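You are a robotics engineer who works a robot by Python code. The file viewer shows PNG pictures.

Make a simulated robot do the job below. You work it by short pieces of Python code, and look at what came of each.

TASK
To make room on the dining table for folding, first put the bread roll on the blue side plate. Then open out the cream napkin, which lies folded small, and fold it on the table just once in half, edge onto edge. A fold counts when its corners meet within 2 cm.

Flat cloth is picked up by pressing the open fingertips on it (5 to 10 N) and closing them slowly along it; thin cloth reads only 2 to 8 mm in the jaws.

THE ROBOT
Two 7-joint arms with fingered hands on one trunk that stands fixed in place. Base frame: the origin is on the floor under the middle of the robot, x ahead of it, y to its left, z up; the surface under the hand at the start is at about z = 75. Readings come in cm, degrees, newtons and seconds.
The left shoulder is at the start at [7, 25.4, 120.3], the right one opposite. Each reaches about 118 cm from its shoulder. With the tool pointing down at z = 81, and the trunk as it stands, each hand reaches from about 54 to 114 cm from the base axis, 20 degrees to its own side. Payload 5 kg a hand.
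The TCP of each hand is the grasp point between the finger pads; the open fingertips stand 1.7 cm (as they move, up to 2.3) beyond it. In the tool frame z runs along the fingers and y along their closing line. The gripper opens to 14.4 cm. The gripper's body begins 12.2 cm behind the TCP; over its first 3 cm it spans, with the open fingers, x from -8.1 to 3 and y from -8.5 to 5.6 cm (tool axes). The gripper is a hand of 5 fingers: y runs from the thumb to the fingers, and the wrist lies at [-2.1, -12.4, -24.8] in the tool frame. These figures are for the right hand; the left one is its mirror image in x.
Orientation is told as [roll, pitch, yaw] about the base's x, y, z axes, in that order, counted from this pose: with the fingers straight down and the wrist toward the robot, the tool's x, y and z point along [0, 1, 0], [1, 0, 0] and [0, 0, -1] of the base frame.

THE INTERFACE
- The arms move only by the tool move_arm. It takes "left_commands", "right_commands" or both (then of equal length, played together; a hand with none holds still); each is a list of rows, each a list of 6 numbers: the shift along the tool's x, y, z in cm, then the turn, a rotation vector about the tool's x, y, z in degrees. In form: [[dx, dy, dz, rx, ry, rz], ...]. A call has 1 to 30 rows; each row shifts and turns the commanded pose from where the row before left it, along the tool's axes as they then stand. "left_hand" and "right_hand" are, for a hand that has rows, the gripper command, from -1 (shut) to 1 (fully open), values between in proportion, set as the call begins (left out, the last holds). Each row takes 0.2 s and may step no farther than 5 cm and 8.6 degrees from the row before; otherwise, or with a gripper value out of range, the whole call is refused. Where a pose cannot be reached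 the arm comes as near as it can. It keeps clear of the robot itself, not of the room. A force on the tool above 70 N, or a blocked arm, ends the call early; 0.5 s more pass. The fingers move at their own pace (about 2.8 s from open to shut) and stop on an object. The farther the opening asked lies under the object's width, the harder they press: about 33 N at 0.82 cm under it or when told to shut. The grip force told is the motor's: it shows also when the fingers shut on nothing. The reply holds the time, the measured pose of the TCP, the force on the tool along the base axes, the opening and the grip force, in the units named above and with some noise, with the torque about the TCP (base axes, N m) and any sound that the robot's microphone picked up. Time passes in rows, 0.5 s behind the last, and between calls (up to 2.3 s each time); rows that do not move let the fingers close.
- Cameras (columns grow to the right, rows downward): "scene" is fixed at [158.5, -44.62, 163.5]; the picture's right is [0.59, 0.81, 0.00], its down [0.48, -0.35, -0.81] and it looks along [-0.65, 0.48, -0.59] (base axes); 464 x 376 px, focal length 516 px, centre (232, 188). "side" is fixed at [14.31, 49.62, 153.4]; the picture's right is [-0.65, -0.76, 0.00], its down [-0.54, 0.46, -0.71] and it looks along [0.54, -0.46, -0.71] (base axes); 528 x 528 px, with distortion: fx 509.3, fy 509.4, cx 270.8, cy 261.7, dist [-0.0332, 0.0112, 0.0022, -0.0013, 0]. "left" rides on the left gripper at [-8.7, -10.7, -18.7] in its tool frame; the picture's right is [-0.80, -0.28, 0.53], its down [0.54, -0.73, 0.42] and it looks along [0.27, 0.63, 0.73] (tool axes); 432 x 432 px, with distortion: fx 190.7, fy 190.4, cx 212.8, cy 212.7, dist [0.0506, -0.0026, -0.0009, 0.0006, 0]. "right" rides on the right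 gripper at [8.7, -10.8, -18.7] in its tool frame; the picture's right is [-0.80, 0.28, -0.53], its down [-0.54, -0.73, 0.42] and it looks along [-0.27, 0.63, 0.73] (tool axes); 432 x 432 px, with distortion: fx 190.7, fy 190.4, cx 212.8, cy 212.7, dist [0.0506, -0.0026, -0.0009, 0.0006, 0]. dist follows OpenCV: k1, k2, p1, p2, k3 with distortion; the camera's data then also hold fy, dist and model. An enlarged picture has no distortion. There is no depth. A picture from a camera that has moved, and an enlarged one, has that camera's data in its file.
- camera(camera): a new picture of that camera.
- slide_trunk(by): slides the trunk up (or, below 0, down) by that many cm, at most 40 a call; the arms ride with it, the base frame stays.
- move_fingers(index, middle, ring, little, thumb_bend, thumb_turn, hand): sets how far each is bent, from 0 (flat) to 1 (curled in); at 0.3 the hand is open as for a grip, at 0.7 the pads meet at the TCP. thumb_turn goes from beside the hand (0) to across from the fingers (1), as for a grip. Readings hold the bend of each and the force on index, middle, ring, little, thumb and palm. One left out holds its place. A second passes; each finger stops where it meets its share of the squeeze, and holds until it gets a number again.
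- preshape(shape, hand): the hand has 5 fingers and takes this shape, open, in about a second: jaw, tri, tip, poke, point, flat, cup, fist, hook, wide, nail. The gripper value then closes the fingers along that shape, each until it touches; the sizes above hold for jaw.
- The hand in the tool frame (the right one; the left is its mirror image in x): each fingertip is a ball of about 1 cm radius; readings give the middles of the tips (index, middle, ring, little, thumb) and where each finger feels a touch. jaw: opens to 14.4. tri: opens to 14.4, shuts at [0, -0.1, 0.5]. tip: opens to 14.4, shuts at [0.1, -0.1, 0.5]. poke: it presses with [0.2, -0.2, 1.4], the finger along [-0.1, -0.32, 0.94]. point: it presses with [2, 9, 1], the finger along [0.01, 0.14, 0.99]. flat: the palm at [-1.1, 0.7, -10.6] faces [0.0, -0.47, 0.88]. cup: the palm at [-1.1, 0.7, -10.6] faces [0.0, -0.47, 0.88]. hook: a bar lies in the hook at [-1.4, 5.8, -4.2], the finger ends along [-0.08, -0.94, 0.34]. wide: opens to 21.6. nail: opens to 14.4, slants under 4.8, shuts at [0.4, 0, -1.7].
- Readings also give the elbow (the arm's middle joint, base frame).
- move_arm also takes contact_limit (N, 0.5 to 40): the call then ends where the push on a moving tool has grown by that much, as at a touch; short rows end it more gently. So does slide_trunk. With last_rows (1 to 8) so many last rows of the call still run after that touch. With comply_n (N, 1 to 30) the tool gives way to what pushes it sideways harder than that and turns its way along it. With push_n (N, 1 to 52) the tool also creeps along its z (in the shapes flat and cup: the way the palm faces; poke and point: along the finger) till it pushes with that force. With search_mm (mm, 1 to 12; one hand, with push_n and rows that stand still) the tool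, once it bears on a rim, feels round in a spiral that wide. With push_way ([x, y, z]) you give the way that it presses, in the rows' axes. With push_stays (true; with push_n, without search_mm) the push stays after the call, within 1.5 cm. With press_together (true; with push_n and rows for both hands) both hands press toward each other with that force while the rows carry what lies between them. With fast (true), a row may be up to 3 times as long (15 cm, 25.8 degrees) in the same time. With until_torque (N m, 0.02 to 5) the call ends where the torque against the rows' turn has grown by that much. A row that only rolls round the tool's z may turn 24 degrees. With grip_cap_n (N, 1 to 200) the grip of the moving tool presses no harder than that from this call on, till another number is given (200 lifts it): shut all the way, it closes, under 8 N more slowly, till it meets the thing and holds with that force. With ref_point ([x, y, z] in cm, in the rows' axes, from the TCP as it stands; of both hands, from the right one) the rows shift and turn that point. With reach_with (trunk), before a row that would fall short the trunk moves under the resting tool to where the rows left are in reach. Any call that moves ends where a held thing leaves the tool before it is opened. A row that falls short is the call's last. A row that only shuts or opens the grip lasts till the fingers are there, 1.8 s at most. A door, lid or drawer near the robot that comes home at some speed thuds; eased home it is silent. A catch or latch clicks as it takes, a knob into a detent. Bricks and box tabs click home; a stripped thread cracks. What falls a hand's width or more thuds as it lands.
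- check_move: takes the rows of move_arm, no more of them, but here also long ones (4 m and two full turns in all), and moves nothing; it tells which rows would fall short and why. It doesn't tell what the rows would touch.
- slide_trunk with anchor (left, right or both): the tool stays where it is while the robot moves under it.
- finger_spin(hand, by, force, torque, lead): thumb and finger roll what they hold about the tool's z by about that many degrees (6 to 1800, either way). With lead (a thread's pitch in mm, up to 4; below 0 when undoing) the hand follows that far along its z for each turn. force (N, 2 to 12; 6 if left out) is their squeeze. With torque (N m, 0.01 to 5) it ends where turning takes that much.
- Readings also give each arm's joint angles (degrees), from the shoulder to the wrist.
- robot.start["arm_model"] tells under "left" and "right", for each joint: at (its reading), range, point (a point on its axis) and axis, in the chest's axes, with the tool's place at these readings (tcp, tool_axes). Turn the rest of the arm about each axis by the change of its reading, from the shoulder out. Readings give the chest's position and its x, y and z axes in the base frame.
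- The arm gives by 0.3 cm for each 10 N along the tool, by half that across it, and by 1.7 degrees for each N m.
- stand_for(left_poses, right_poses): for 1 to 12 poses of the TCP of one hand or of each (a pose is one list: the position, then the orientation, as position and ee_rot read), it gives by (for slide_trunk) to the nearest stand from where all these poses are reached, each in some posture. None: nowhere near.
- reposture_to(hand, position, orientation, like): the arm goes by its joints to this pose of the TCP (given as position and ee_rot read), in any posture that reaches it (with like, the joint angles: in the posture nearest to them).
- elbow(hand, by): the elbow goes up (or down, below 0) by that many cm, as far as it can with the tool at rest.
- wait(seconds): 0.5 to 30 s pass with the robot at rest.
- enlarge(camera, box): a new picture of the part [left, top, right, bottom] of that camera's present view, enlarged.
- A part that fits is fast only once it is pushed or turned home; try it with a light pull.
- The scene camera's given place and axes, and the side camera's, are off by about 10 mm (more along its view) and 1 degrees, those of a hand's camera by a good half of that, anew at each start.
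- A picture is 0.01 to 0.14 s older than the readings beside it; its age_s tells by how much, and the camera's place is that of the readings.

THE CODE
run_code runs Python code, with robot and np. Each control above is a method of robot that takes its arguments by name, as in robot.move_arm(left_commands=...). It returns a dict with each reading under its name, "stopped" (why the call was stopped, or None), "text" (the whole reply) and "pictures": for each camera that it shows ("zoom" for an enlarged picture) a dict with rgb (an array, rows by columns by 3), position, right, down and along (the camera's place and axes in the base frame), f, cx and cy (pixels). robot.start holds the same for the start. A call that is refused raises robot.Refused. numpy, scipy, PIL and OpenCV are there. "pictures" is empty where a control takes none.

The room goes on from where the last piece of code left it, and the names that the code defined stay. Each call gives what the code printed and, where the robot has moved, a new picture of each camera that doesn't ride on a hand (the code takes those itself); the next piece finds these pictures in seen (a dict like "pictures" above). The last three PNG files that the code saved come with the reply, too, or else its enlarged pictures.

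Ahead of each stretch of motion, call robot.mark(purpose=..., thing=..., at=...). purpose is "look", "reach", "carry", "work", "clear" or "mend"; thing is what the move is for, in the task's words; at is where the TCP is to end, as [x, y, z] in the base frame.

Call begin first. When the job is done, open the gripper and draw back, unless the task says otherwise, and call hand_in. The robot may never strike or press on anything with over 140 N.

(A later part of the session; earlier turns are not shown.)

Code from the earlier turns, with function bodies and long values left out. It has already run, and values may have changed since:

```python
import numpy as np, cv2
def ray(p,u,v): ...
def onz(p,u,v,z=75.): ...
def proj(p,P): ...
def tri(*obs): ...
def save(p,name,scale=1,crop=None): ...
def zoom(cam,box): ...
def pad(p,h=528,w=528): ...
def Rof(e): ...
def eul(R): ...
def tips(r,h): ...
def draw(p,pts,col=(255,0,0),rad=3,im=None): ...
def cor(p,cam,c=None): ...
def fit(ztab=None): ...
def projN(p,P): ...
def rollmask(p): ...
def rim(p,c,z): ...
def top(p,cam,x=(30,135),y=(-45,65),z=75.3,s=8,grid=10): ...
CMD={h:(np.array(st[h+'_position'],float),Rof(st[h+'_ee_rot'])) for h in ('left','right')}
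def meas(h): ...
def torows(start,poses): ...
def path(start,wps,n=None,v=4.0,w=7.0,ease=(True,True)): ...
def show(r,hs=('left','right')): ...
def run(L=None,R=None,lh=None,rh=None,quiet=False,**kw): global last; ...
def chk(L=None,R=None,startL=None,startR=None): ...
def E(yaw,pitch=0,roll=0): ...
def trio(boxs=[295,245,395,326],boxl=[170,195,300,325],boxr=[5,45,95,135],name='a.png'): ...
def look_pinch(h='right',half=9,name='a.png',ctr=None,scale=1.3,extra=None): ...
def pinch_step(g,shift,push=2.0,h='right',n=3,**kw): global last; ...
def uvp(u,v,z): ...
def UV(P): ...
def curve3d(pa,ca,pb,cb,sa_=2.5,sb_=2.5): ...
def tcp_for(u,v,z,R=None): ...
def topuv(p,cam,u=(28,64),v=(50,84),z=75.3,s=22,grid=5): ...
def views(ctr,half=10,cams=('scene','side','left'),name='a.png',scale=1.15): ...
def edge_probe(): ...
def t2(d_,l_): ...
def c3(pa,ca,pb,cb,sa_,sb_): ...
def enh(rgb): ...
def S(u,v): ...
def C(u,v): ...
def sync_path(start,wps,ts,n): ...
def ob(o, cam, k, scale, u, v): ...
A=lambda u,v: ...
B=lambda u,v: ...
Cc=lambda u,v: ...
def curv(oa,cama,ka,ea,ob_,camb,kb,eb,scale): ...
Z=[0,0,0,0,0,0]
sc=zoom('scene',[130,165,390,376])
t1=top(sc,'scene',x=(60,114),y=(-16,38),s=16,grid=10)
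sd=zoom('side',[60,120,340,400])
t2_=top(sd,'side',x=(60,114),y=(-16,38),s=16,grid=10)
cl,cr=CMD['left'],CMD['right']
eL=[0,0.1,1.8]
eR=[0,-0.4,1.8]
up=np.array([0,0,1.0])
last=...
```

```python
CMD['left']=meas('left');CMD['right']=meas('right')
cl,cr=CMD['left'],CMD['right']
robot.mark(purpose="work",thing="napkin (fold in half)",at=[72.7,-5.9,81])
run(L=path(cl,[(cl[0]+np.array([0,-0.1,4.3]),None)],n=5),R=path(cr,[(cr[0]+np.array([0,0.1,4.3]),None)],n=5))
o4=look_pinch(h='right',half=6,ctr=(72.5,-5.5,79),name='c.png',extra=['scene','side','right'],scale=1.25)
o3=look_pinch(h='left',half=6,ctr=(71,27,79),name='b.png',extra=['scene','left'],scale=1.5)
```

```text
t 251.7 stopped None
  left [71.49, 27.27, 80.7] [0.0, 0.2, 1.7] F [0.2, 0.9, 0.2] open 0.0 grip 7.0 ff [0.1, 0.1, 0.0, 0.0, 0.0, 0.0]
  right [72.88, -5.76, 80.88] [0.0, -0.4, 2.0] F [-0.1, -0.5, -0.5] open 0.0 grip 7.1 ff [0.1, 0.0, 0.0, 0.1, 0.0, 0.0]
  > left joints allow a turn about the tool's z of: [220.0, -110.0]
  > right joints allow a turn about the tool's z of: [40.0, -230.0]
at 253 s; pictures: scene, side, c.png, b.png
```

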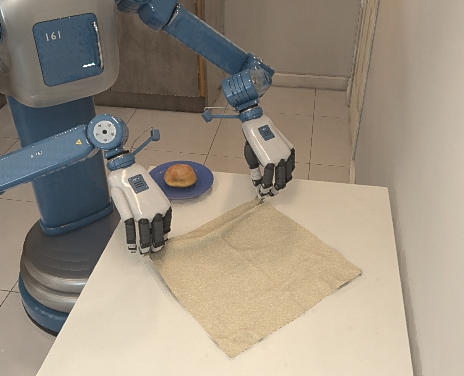

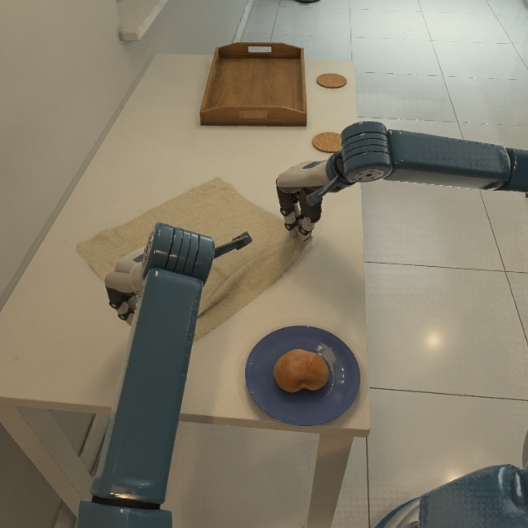

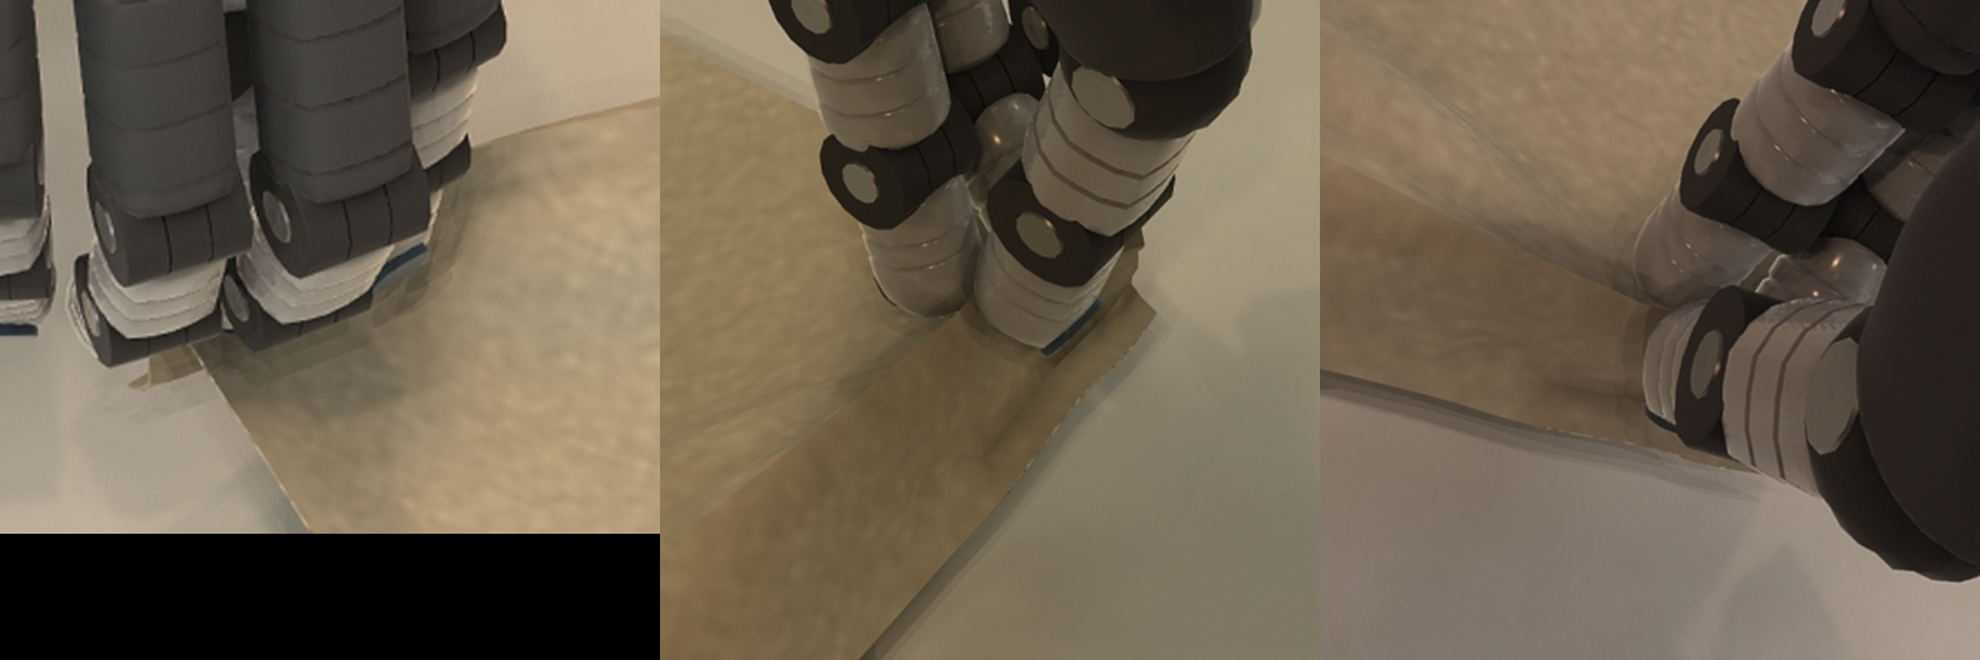

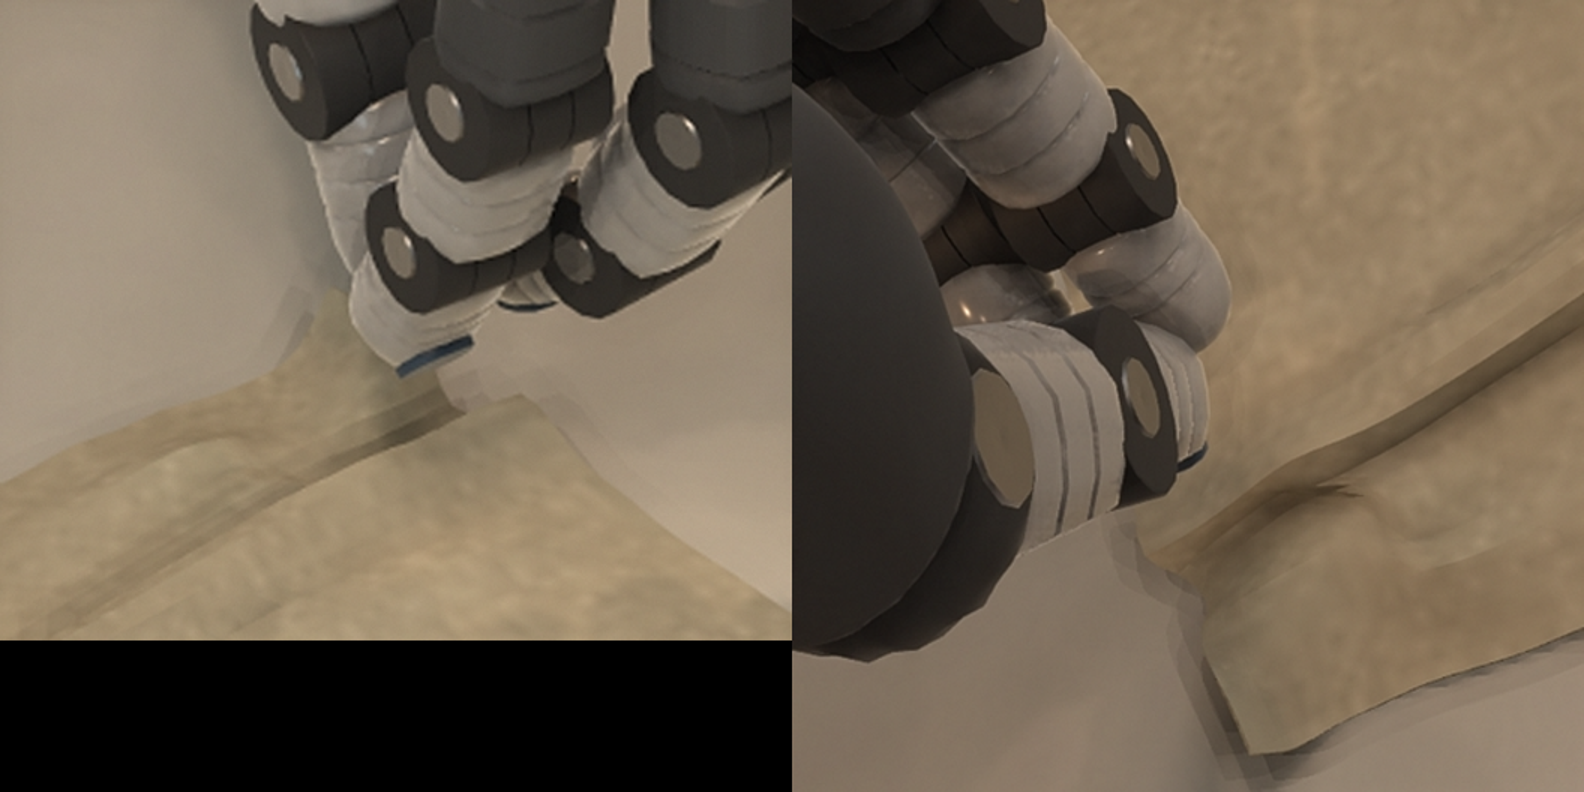

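```python
A=lambda u,v:ob(o3,'scene',0,1.5,u,v);B=lambda u,v:ob(o3,'left',1,1.5,u,v)
print('tip',tri(A(330,290),B(1252,753)))
print('side valley',tri(A(465,412),B(1200,600)))
print('ridge at side',tri(A(522,394),B(1150,558)))
print(curv(o3,'left',1,[(1180,535),(1230,500),(1280,466),(1350,437),(1450,385),(1580,295)],o3,'scene',0,[(522,394),(465,412),(400,440),(330,472),(250,510),(150,570),(50,630)],1.5))
print(curv(o3,'left',1,[(1290,750),(1350,720),(1450,678),(1580,630)],o3,'scene',0,[(330,290),(310,325),(275,370),(200,398),(100,435),(0,482)],1.5))
print(curv(o3,'left',1,[(1230,550),(1280,505),(1330,485),(1370,500),(1410,560)],o3,'scene',0,[(370,440),(330,455),(280,465),(240,438),(190,436),(120,460),(50,500)],1.5))
tl=top(o3['left'],'left',x=(62,80),y=(16,34),s=40,grid=2,z=75.5);ts_=top(o3['scene'],'scene',x=(62,80),y=(16,34),s=40,grid=2,z=75.5)
save(np.hstack([enh(tl),enh(ts_)]),'a.png',1.2)
```

```text
tip (array([66.82, 29.01, 76.19]), [0.0, 0.0])
side valley (array([69.57, 29.61, 75.14]), [0.03, 0.03])
ridge at side (array([70.37, 30.05, 75.77]), [0.09, 0.09])
[[70.39 29.22 75.94  0.01]
 [70.5  28.12 76.09  0.01]
 [70.59 27.03 76.18  0.01]
 [70.53 25.78 76.11  0.01]
 [70.6  23.98 76.06  0.03]
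 [70.95 21.53 76.07  0.02]]
[[66.78 28.65 75.61  0.01]
 [66.92 27.71 75.16  0.01]
 [66.89 25.95 75.25  0.  ]
 [66.79 23.85 75.24  0.  ]]
[[69.71 28.08 75.68  0.45]
 [70.09 27.33 75.97  0.02]
 [70.02 26.42 75.99  0.  ]
 [69.61 25.96 75.78  0.01]
 [68.54 25.72 75.74  0.01]]
at 253 s; pictures: a.png
```

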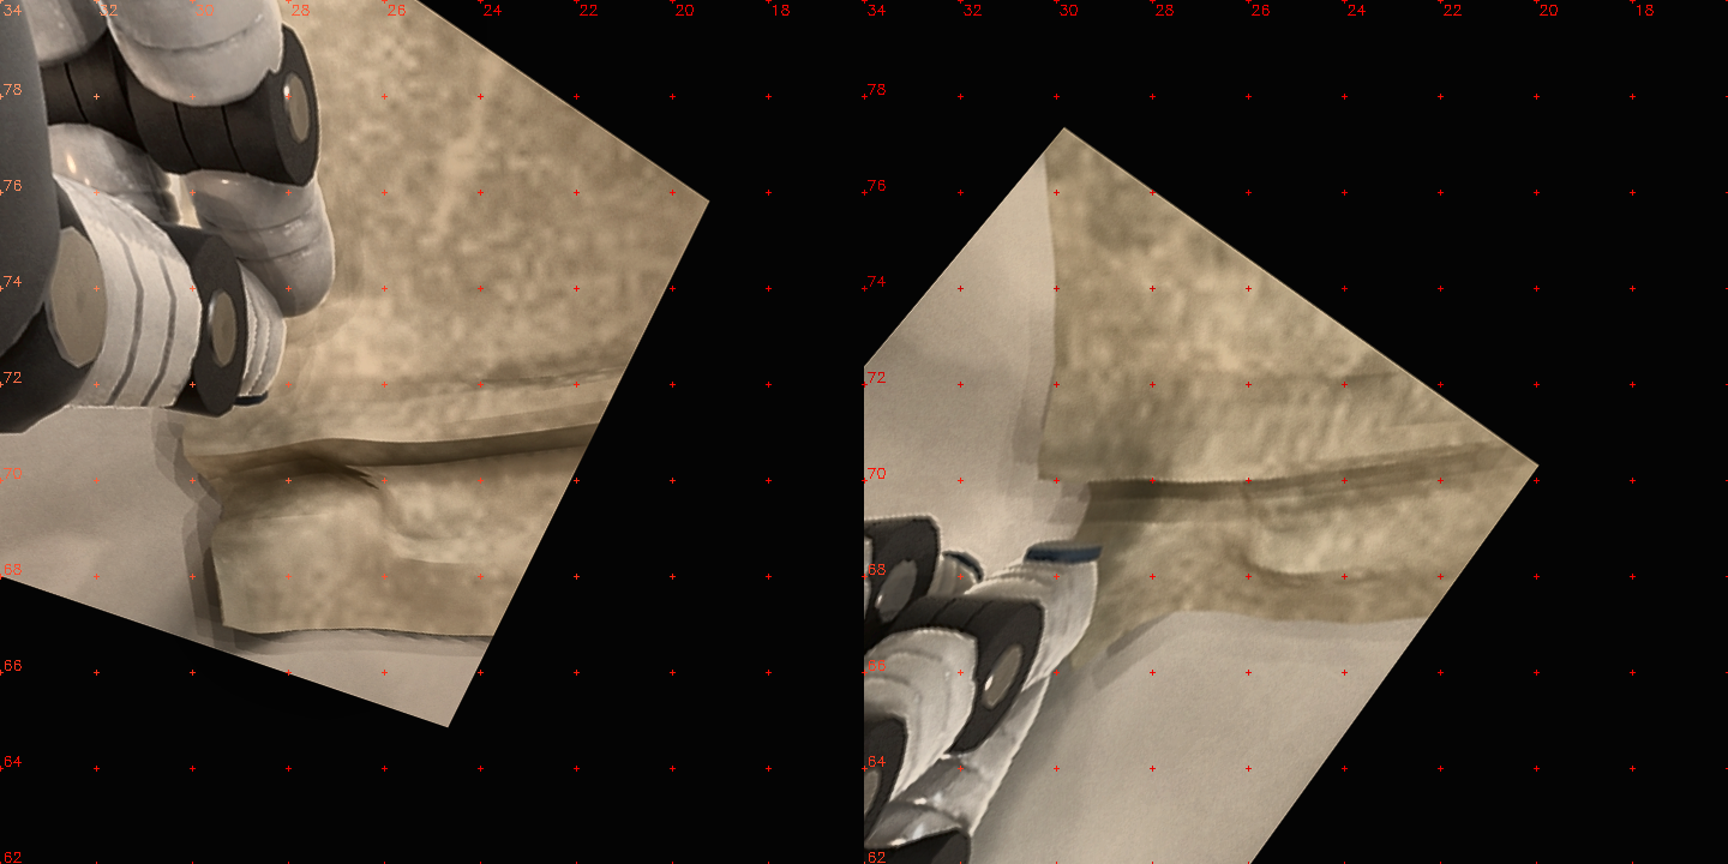

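```python
CMD['left']=meas('left');cl=CMD['left']
eL=[0,0.0,1.8]
robot.mark(purpose="mend",thing="napkin's near left corner",at=[69.5,26.5,76.7])
run(L=path(cl,[((71.45,26.6,79.2),eL),((71.45,26.55,77.1),eL)],n=7),lh=-0.49)
last=robot.move_arm(left_commands=[Z]*4,push_n=8);show(last,['left']);print(np.round(tips(last,'left'),2))
o3=look_pinch(h='left',half=5,ctr=(70.5,27,76),name='a.png',extra=['scene','left'],scale=1.5)
last=robot.move_arm(left_commands=[[0,-0.33,0.01,0,0,0]]*6+[Z]*3,left_hand=-1,push_n=8,grip_cap_n=7.5);show(last,['left']);print(np.round(tips(last,'left'),2))
o3=look_pinch(h='left',half=5,ctr=(69.5,27,76),name='b.png',extra=['scene','left'],scale=1.5)
```

```text
t 254.6 stopped None
  left [71.36, 26.65, 77.08] [-0.1, 0.1, 1.7] F [0.0, 0.7, -0.3] open 3.6 grip 0.1 ff [0.0, 0.1, 0.1, 0.0, 0.1, 0.1]
  > left joints allow a turn about the tool's z of: [220.0, -50.0]
t 255.9 stopped None
  left [71.44, 26.64, 76.72] [0.3, 0.1, 1.8] F [-1.0, 0.2, 9.5] open 3.69 grip 0.0 ff [0.8, 0.1, 0.0, 0.0, 4.0, 0.0]
  > left joints allow a turn about the tool's z of: [220.0, -50.0]
[[74.3  25.87 76.2 ]
 [74.22 28.31 76.12]
 [74.18 30.63 76.63]
 [74.44 32.68 78.37]
 [68.46 26.5  76.3 ]]
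t 258.1 stopped None
  left [69.58, 26.56, 76.73] [0.2, -0.2, 1.8] F [-0.9, -1.1, 7.5] open 0.01 grip 7.5 ff [0.0, 0.0, 0.0, 0.1, 3.3, 0.0]
  > left joints allow a turn about the tool's z of: [220.0, -50.0]
[[70.43 25.55 76.02]
 [70.04 28.02 76.19]
 [69.78 30.45 76.77]
 [69.99 32.66 78.43]
 [68.53 26.58 76.19]]
at 258 s; pictures: scene, side, a.png, b.png
```

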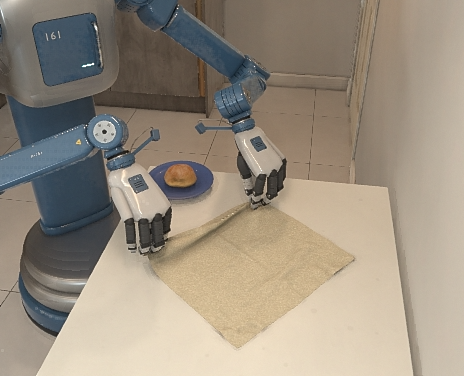

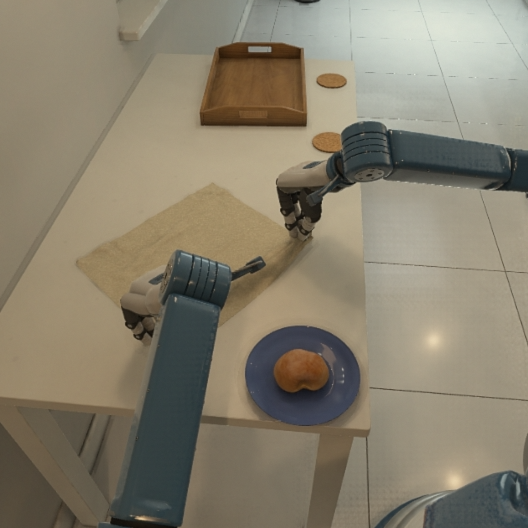

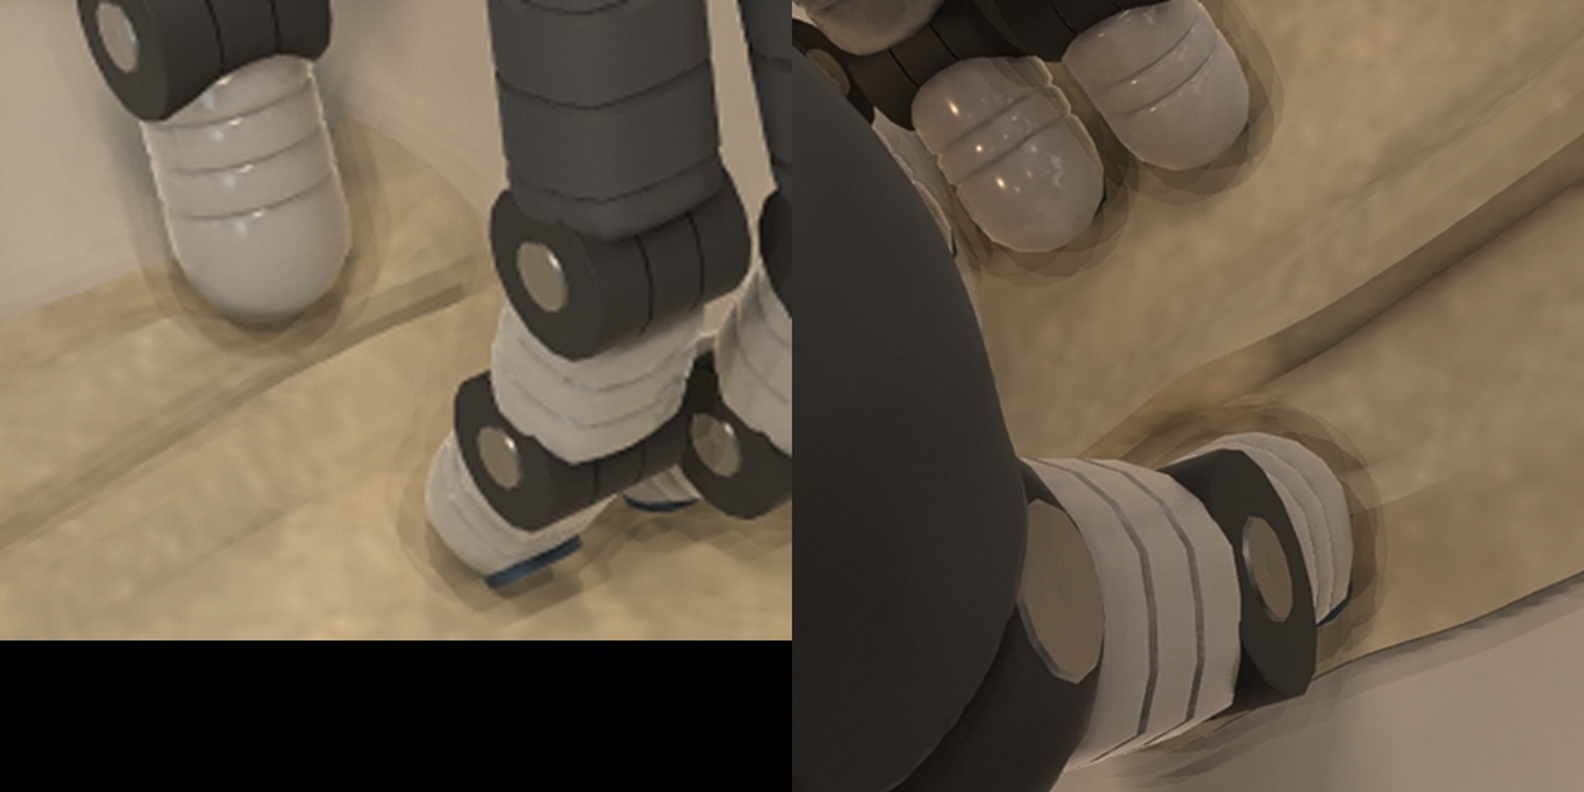

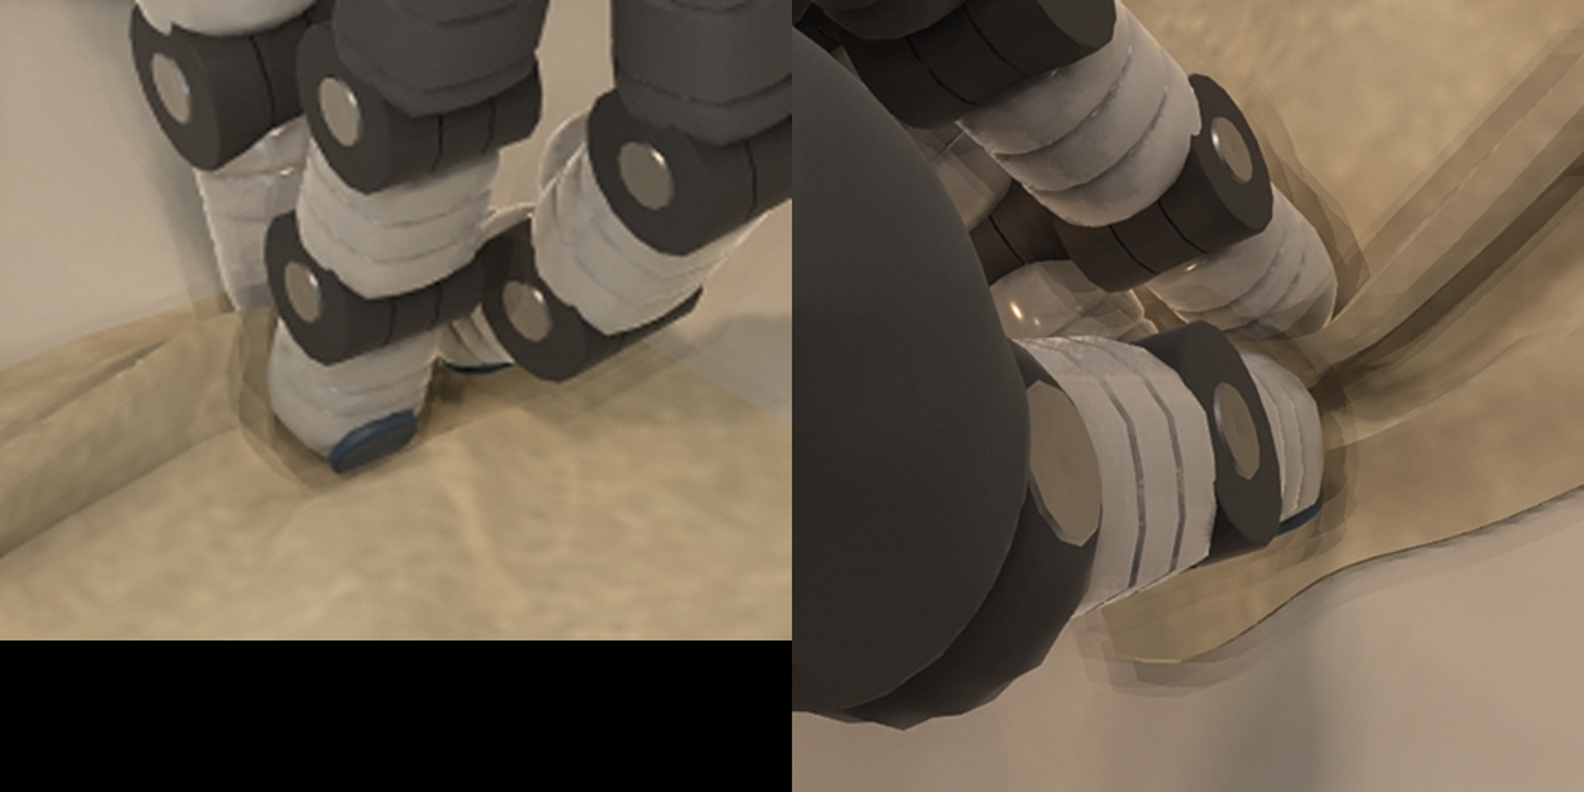

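```python
CMD['left']=meas('left');cl=CMD['left']
robot.mark(purpose="work",thing="napkin (fold in half)",at=[70.5,26.4,81])
run(L=path(cl,[(np.array([70.5,26.4,81.3]),None)],n=5))
o3=look_pinch(h='left',half=6,ctr=(70,26.5,79),name='b.png',extra=['scene','left'],scale=1.5)
o4=look_pinch(h='right',half=6,ctr=(72.5,-5.5,79),name='c.png',extra=['scene','side','right'],scale=1.25)
sc=zoom('scene',[130,165,390,376]);save(sc['rgb'],'a.png',3)
```

```text
t 259.6 stopped None
  left [70.46, 26.41, 81.08] [0.2, -0.1, 1.8] F [-0.2, 0.2, -0.3] open 0.01 grip 7.5 ff [0.0, 0.0, 0.0, 0.1, 0.0, 0.0]
  > left joints allow a turn about the tool's z of: [220.0, -40.0]
at 262 s; pictures: scene, side, b.png, c.png, a.png
```

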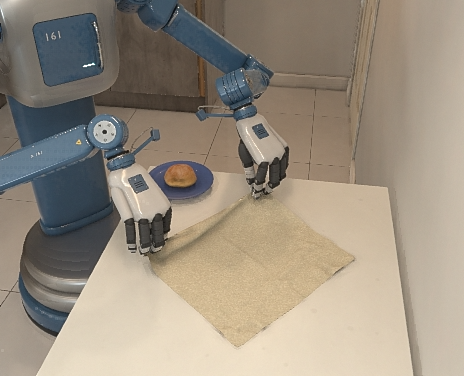

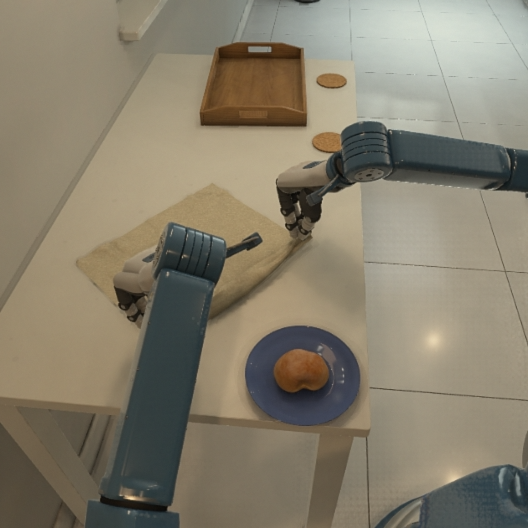

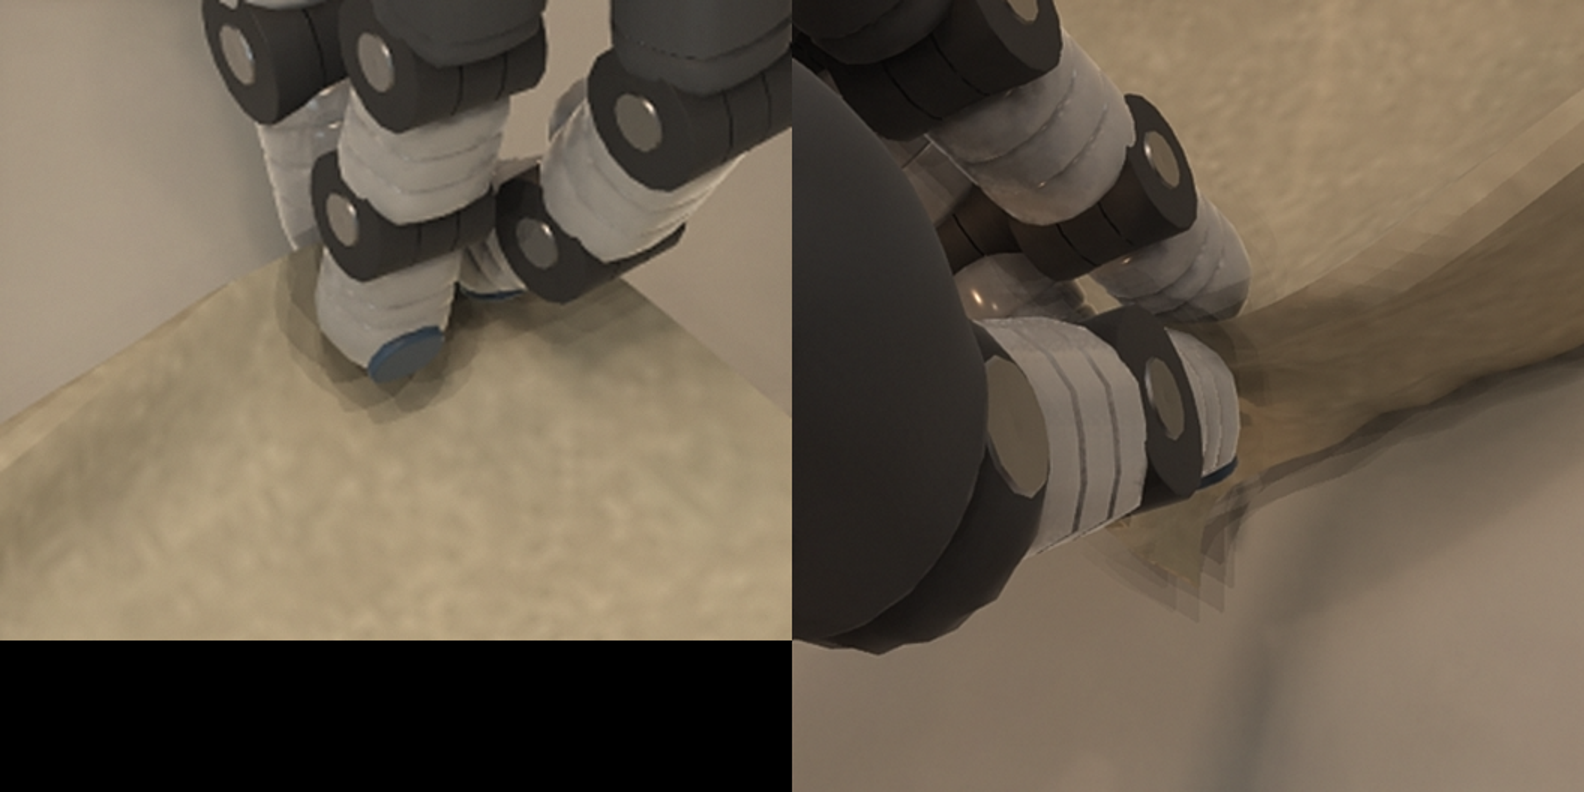

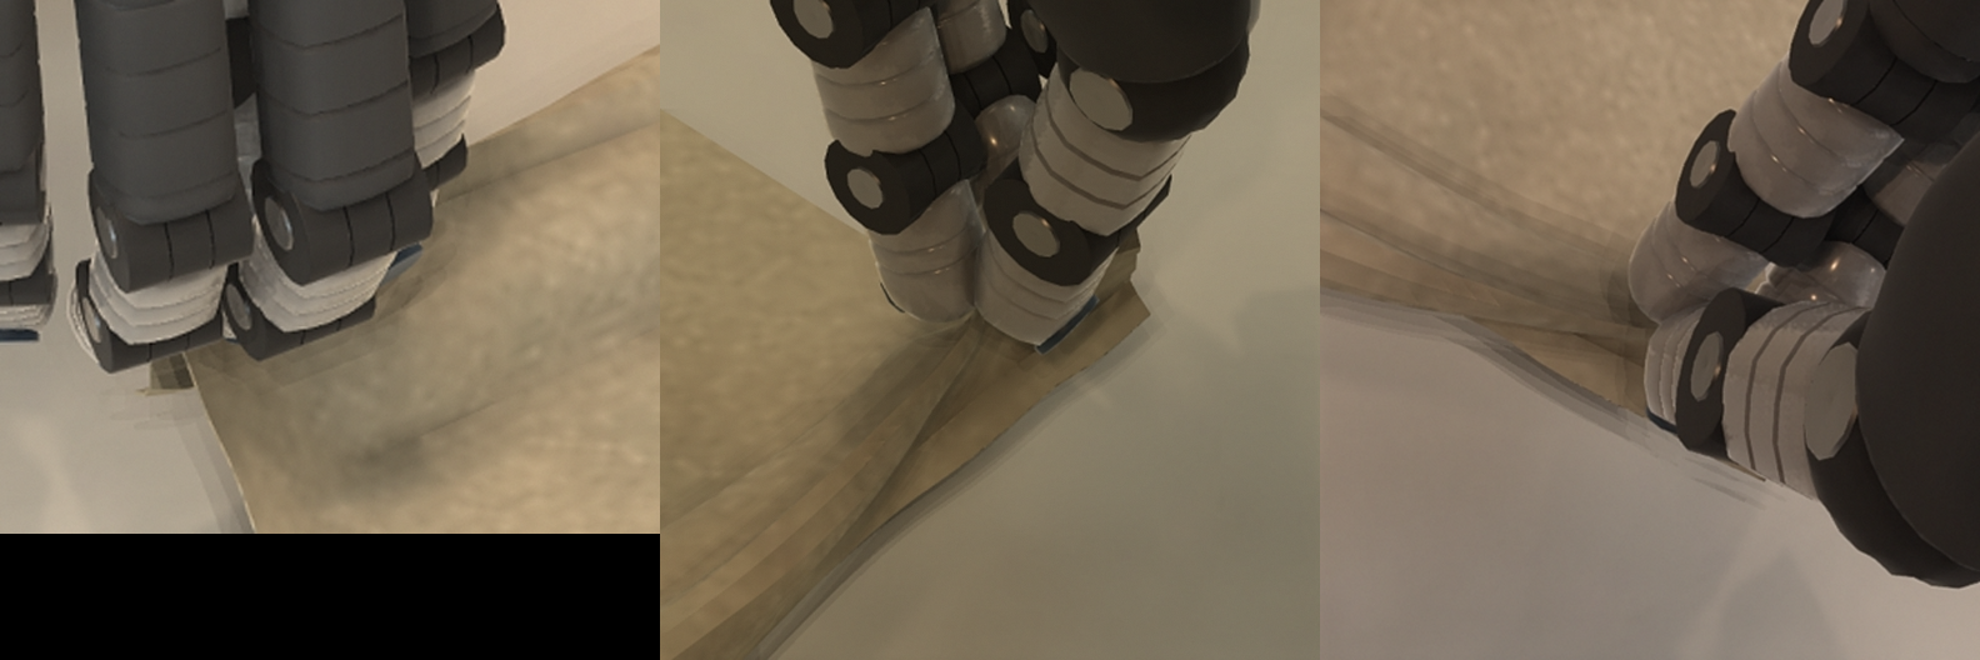

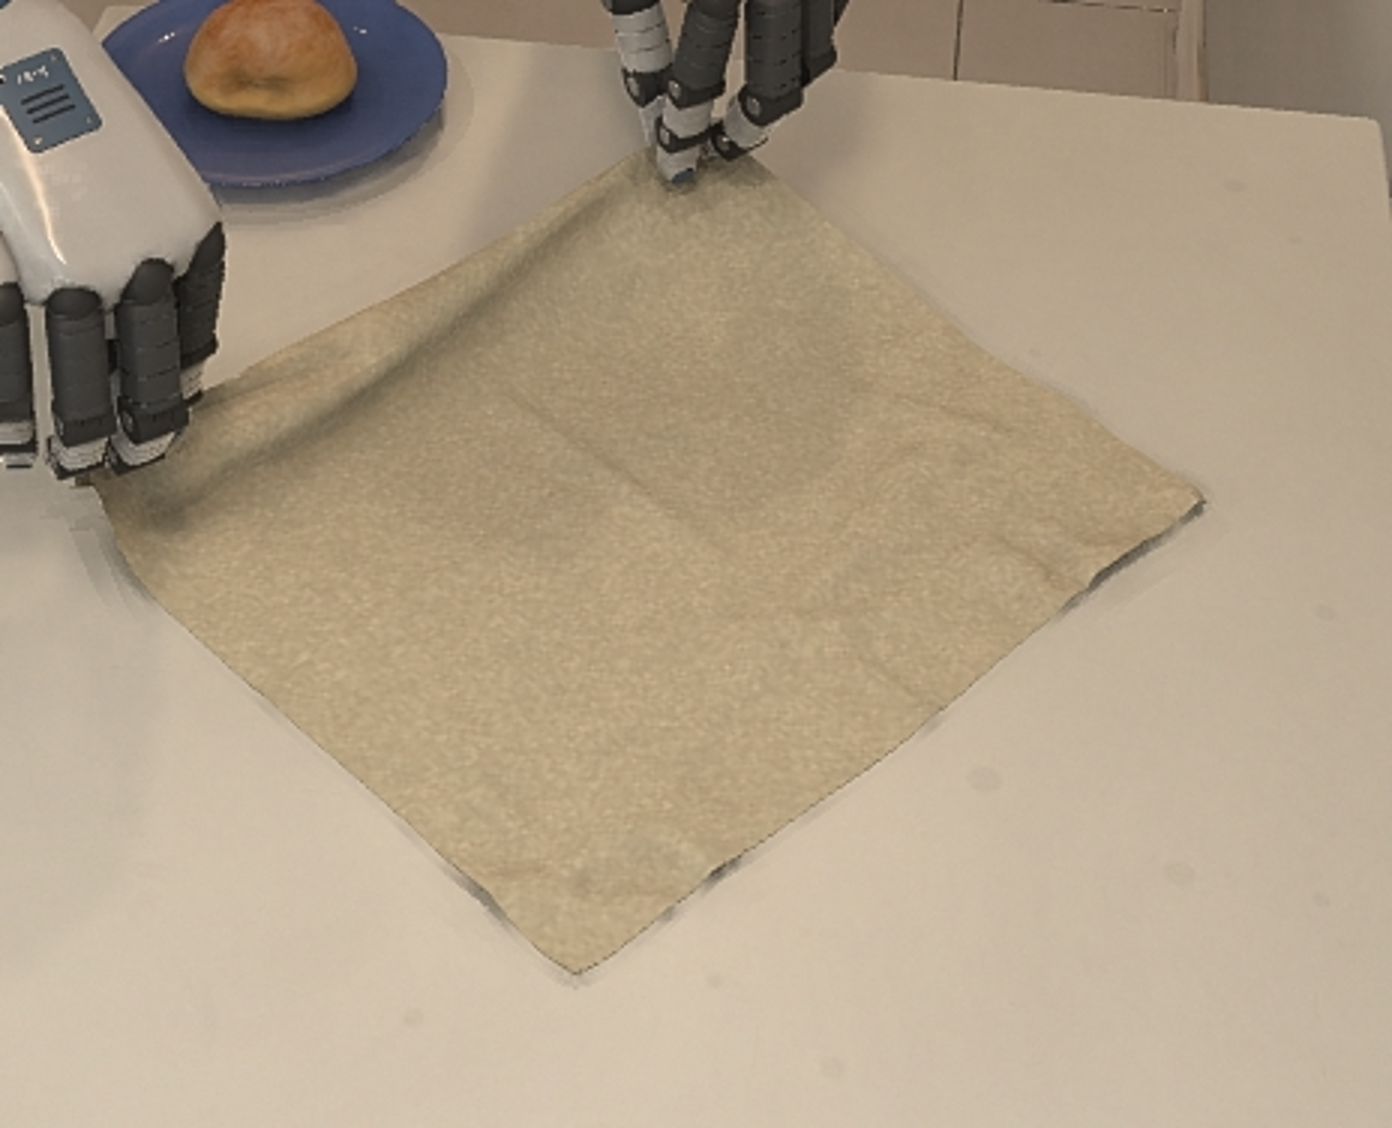

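```python
CMD['left']=meas('left');CMD['right']=meas('right')
La=path(CMD['left'],[((77,26.3,93),[0,0,0])],n=8);Ra=path(CMD['right'],[((77.6,-5.6,92.8),[0,0,0])],n=8)
res=robot.check_move(left_commands=torows(CMD['left'],La),right_commands=torows(CMD['right'],Ra))['text'];print(res[:100])
if res.startswith('every row'):
    robot.mark(purpose="work",thing="napkin (fold in half)",at=[77.6,-5.6,92.8])
    run(L=La,R=Ra)
    o=views((78,10,86),half=24,cams=('scene','side'),name='a.png',scale=1.8)
    pl=robot.camera(camera='left')['pictures']['left'];pr=robot.camera(camera='right')['pictures']['right']
    save(np.hstack([enh(pl['rgb']),enh(pr['rgb'])]),'b.png',2.2)
```

```text
every row is in reach
left fingertips at the last pose, as now bent (base frame): [[77.7, 25.3, 92.2
t 266.2 stopped None
  left [76.97, 26.23, 92.89] [-0.2, 0.0, 0.2] F [0.1, 0.6, 0.0] open 0.01 grip 7.8 ff [0.0, 0.1, 0.0, 0.0, 0.0, 0.0]
  right [77.56, -5.47, 92.72] [-0.1, 0.0, 0.0] F [0.1, -0.2, 0.3] open 0.0 grip 7.3 ff [0.1, 0.0, 0.1, 0.0, 0.0, 0.0]
  > left joints allow a turn about the tool's z of: [210.0, -130.0]
  > right joints allow a turn about the tool's z of: [120.0, -220.0]
at 267 s; pictures: scene, side, a.png, b.png
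```

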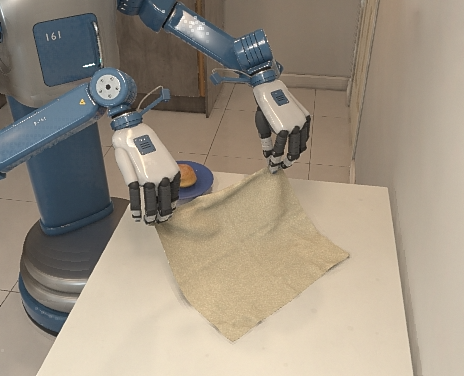

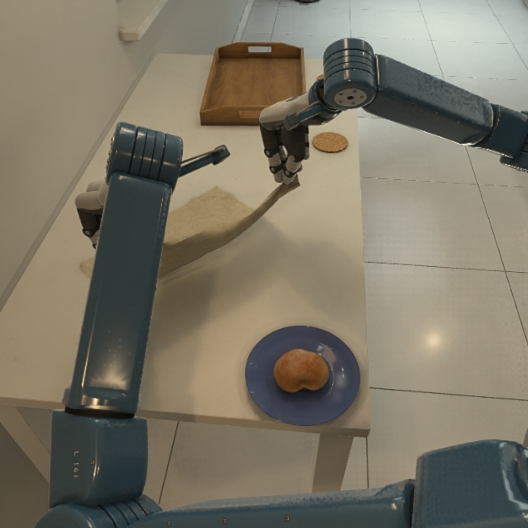

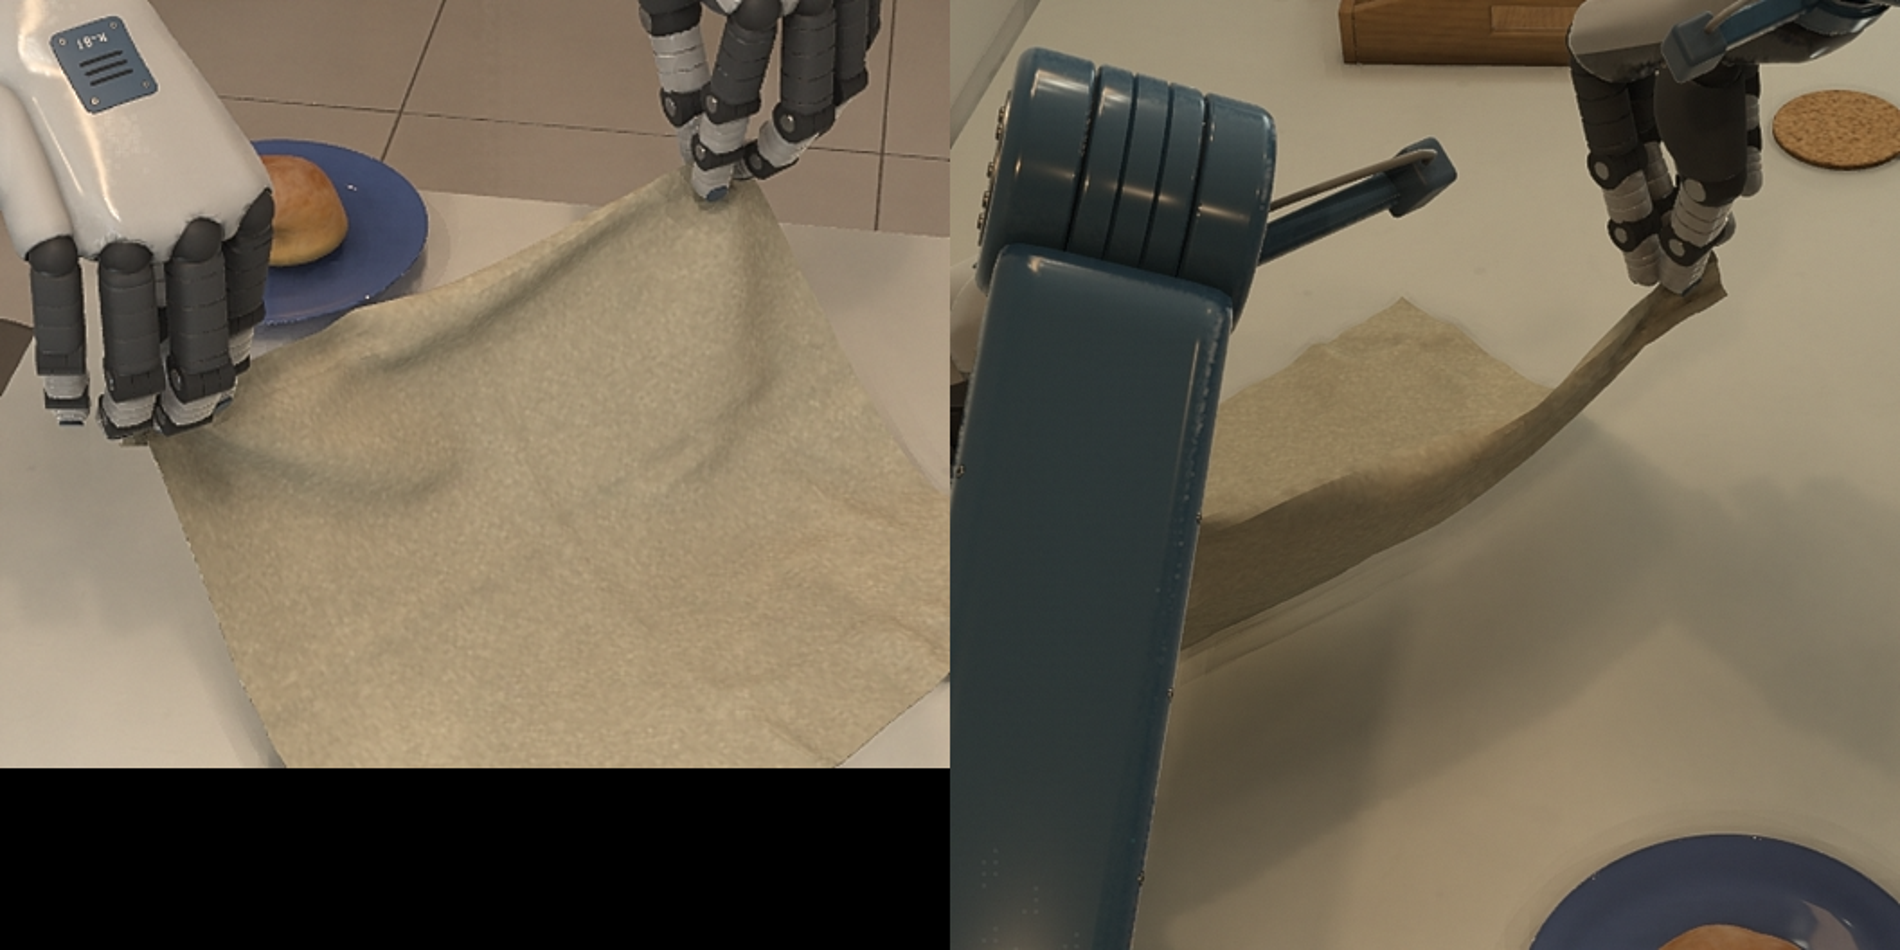

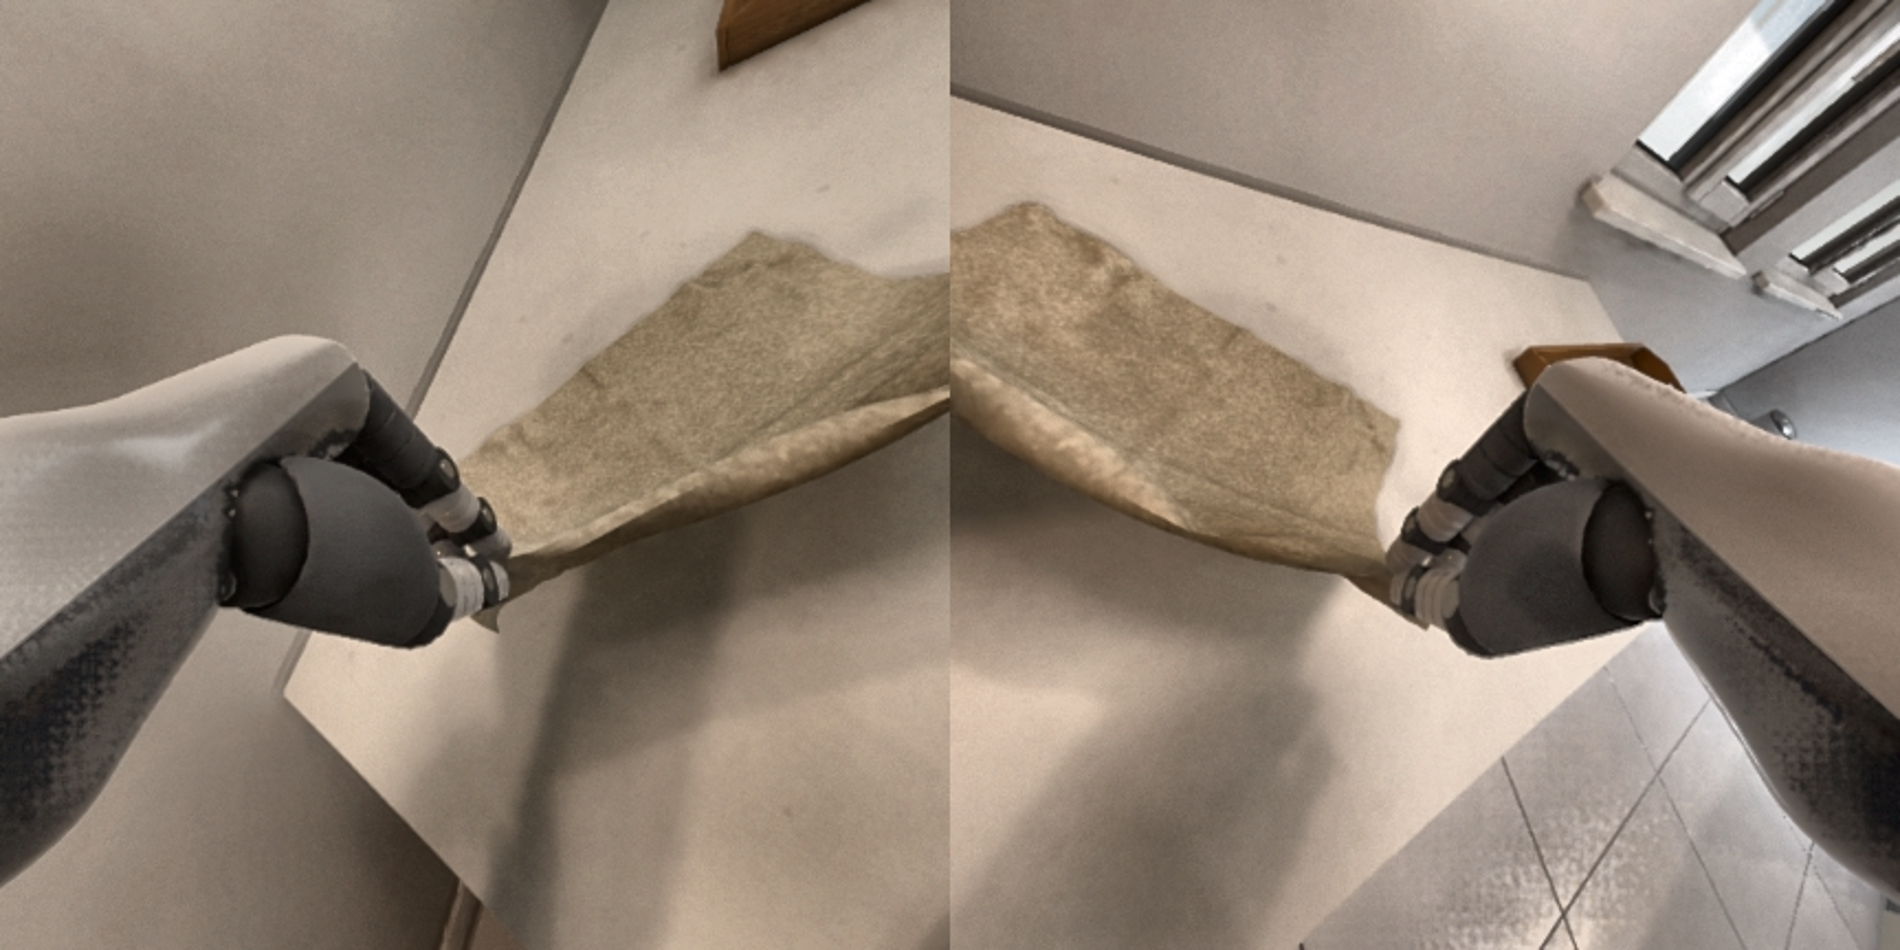

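```python
o4=look_pinch(h='right',half=7,ctr=(77,-4.5,90),name='c.png',extra=['scene','side','right'],scale=1.25)
o3=look_pinch(h='left',half=7,ctr=(76,25,90),name='b.png',extra=['scene','left'],scale=1.5)
print(last['left_joint angles'],last['right_joint angles'])
for j in robot.start['arm_model']['left']['joints'] if 'joints' in robot.start['arm_model']['left'] else []: print(j['range'])
print(robot.start['arm_model']['left'].keys())
for p in (15,30,45):
    print(p,robot.stand_for(left_poses=[[75,26,79,0,p,0]],right_poses=[[75,-6,79,0,p,0]]).get('text'))
```

```text
[46.4, 39.5, -33.1, 110.9, 37.9, -94.2, 38.7] [60.6, 25.2, -55.0, 105.6, 33.5, -97.7, 56.6]
dict_keys(['at', 'range', 'point', 'axis', 'slides', 'tcp', 'tool_axes'])
15 by: 0.0
30 by: 0.0
45 by: -10.0
at 272 s; pictures: scene, side, c.png, b.png
```

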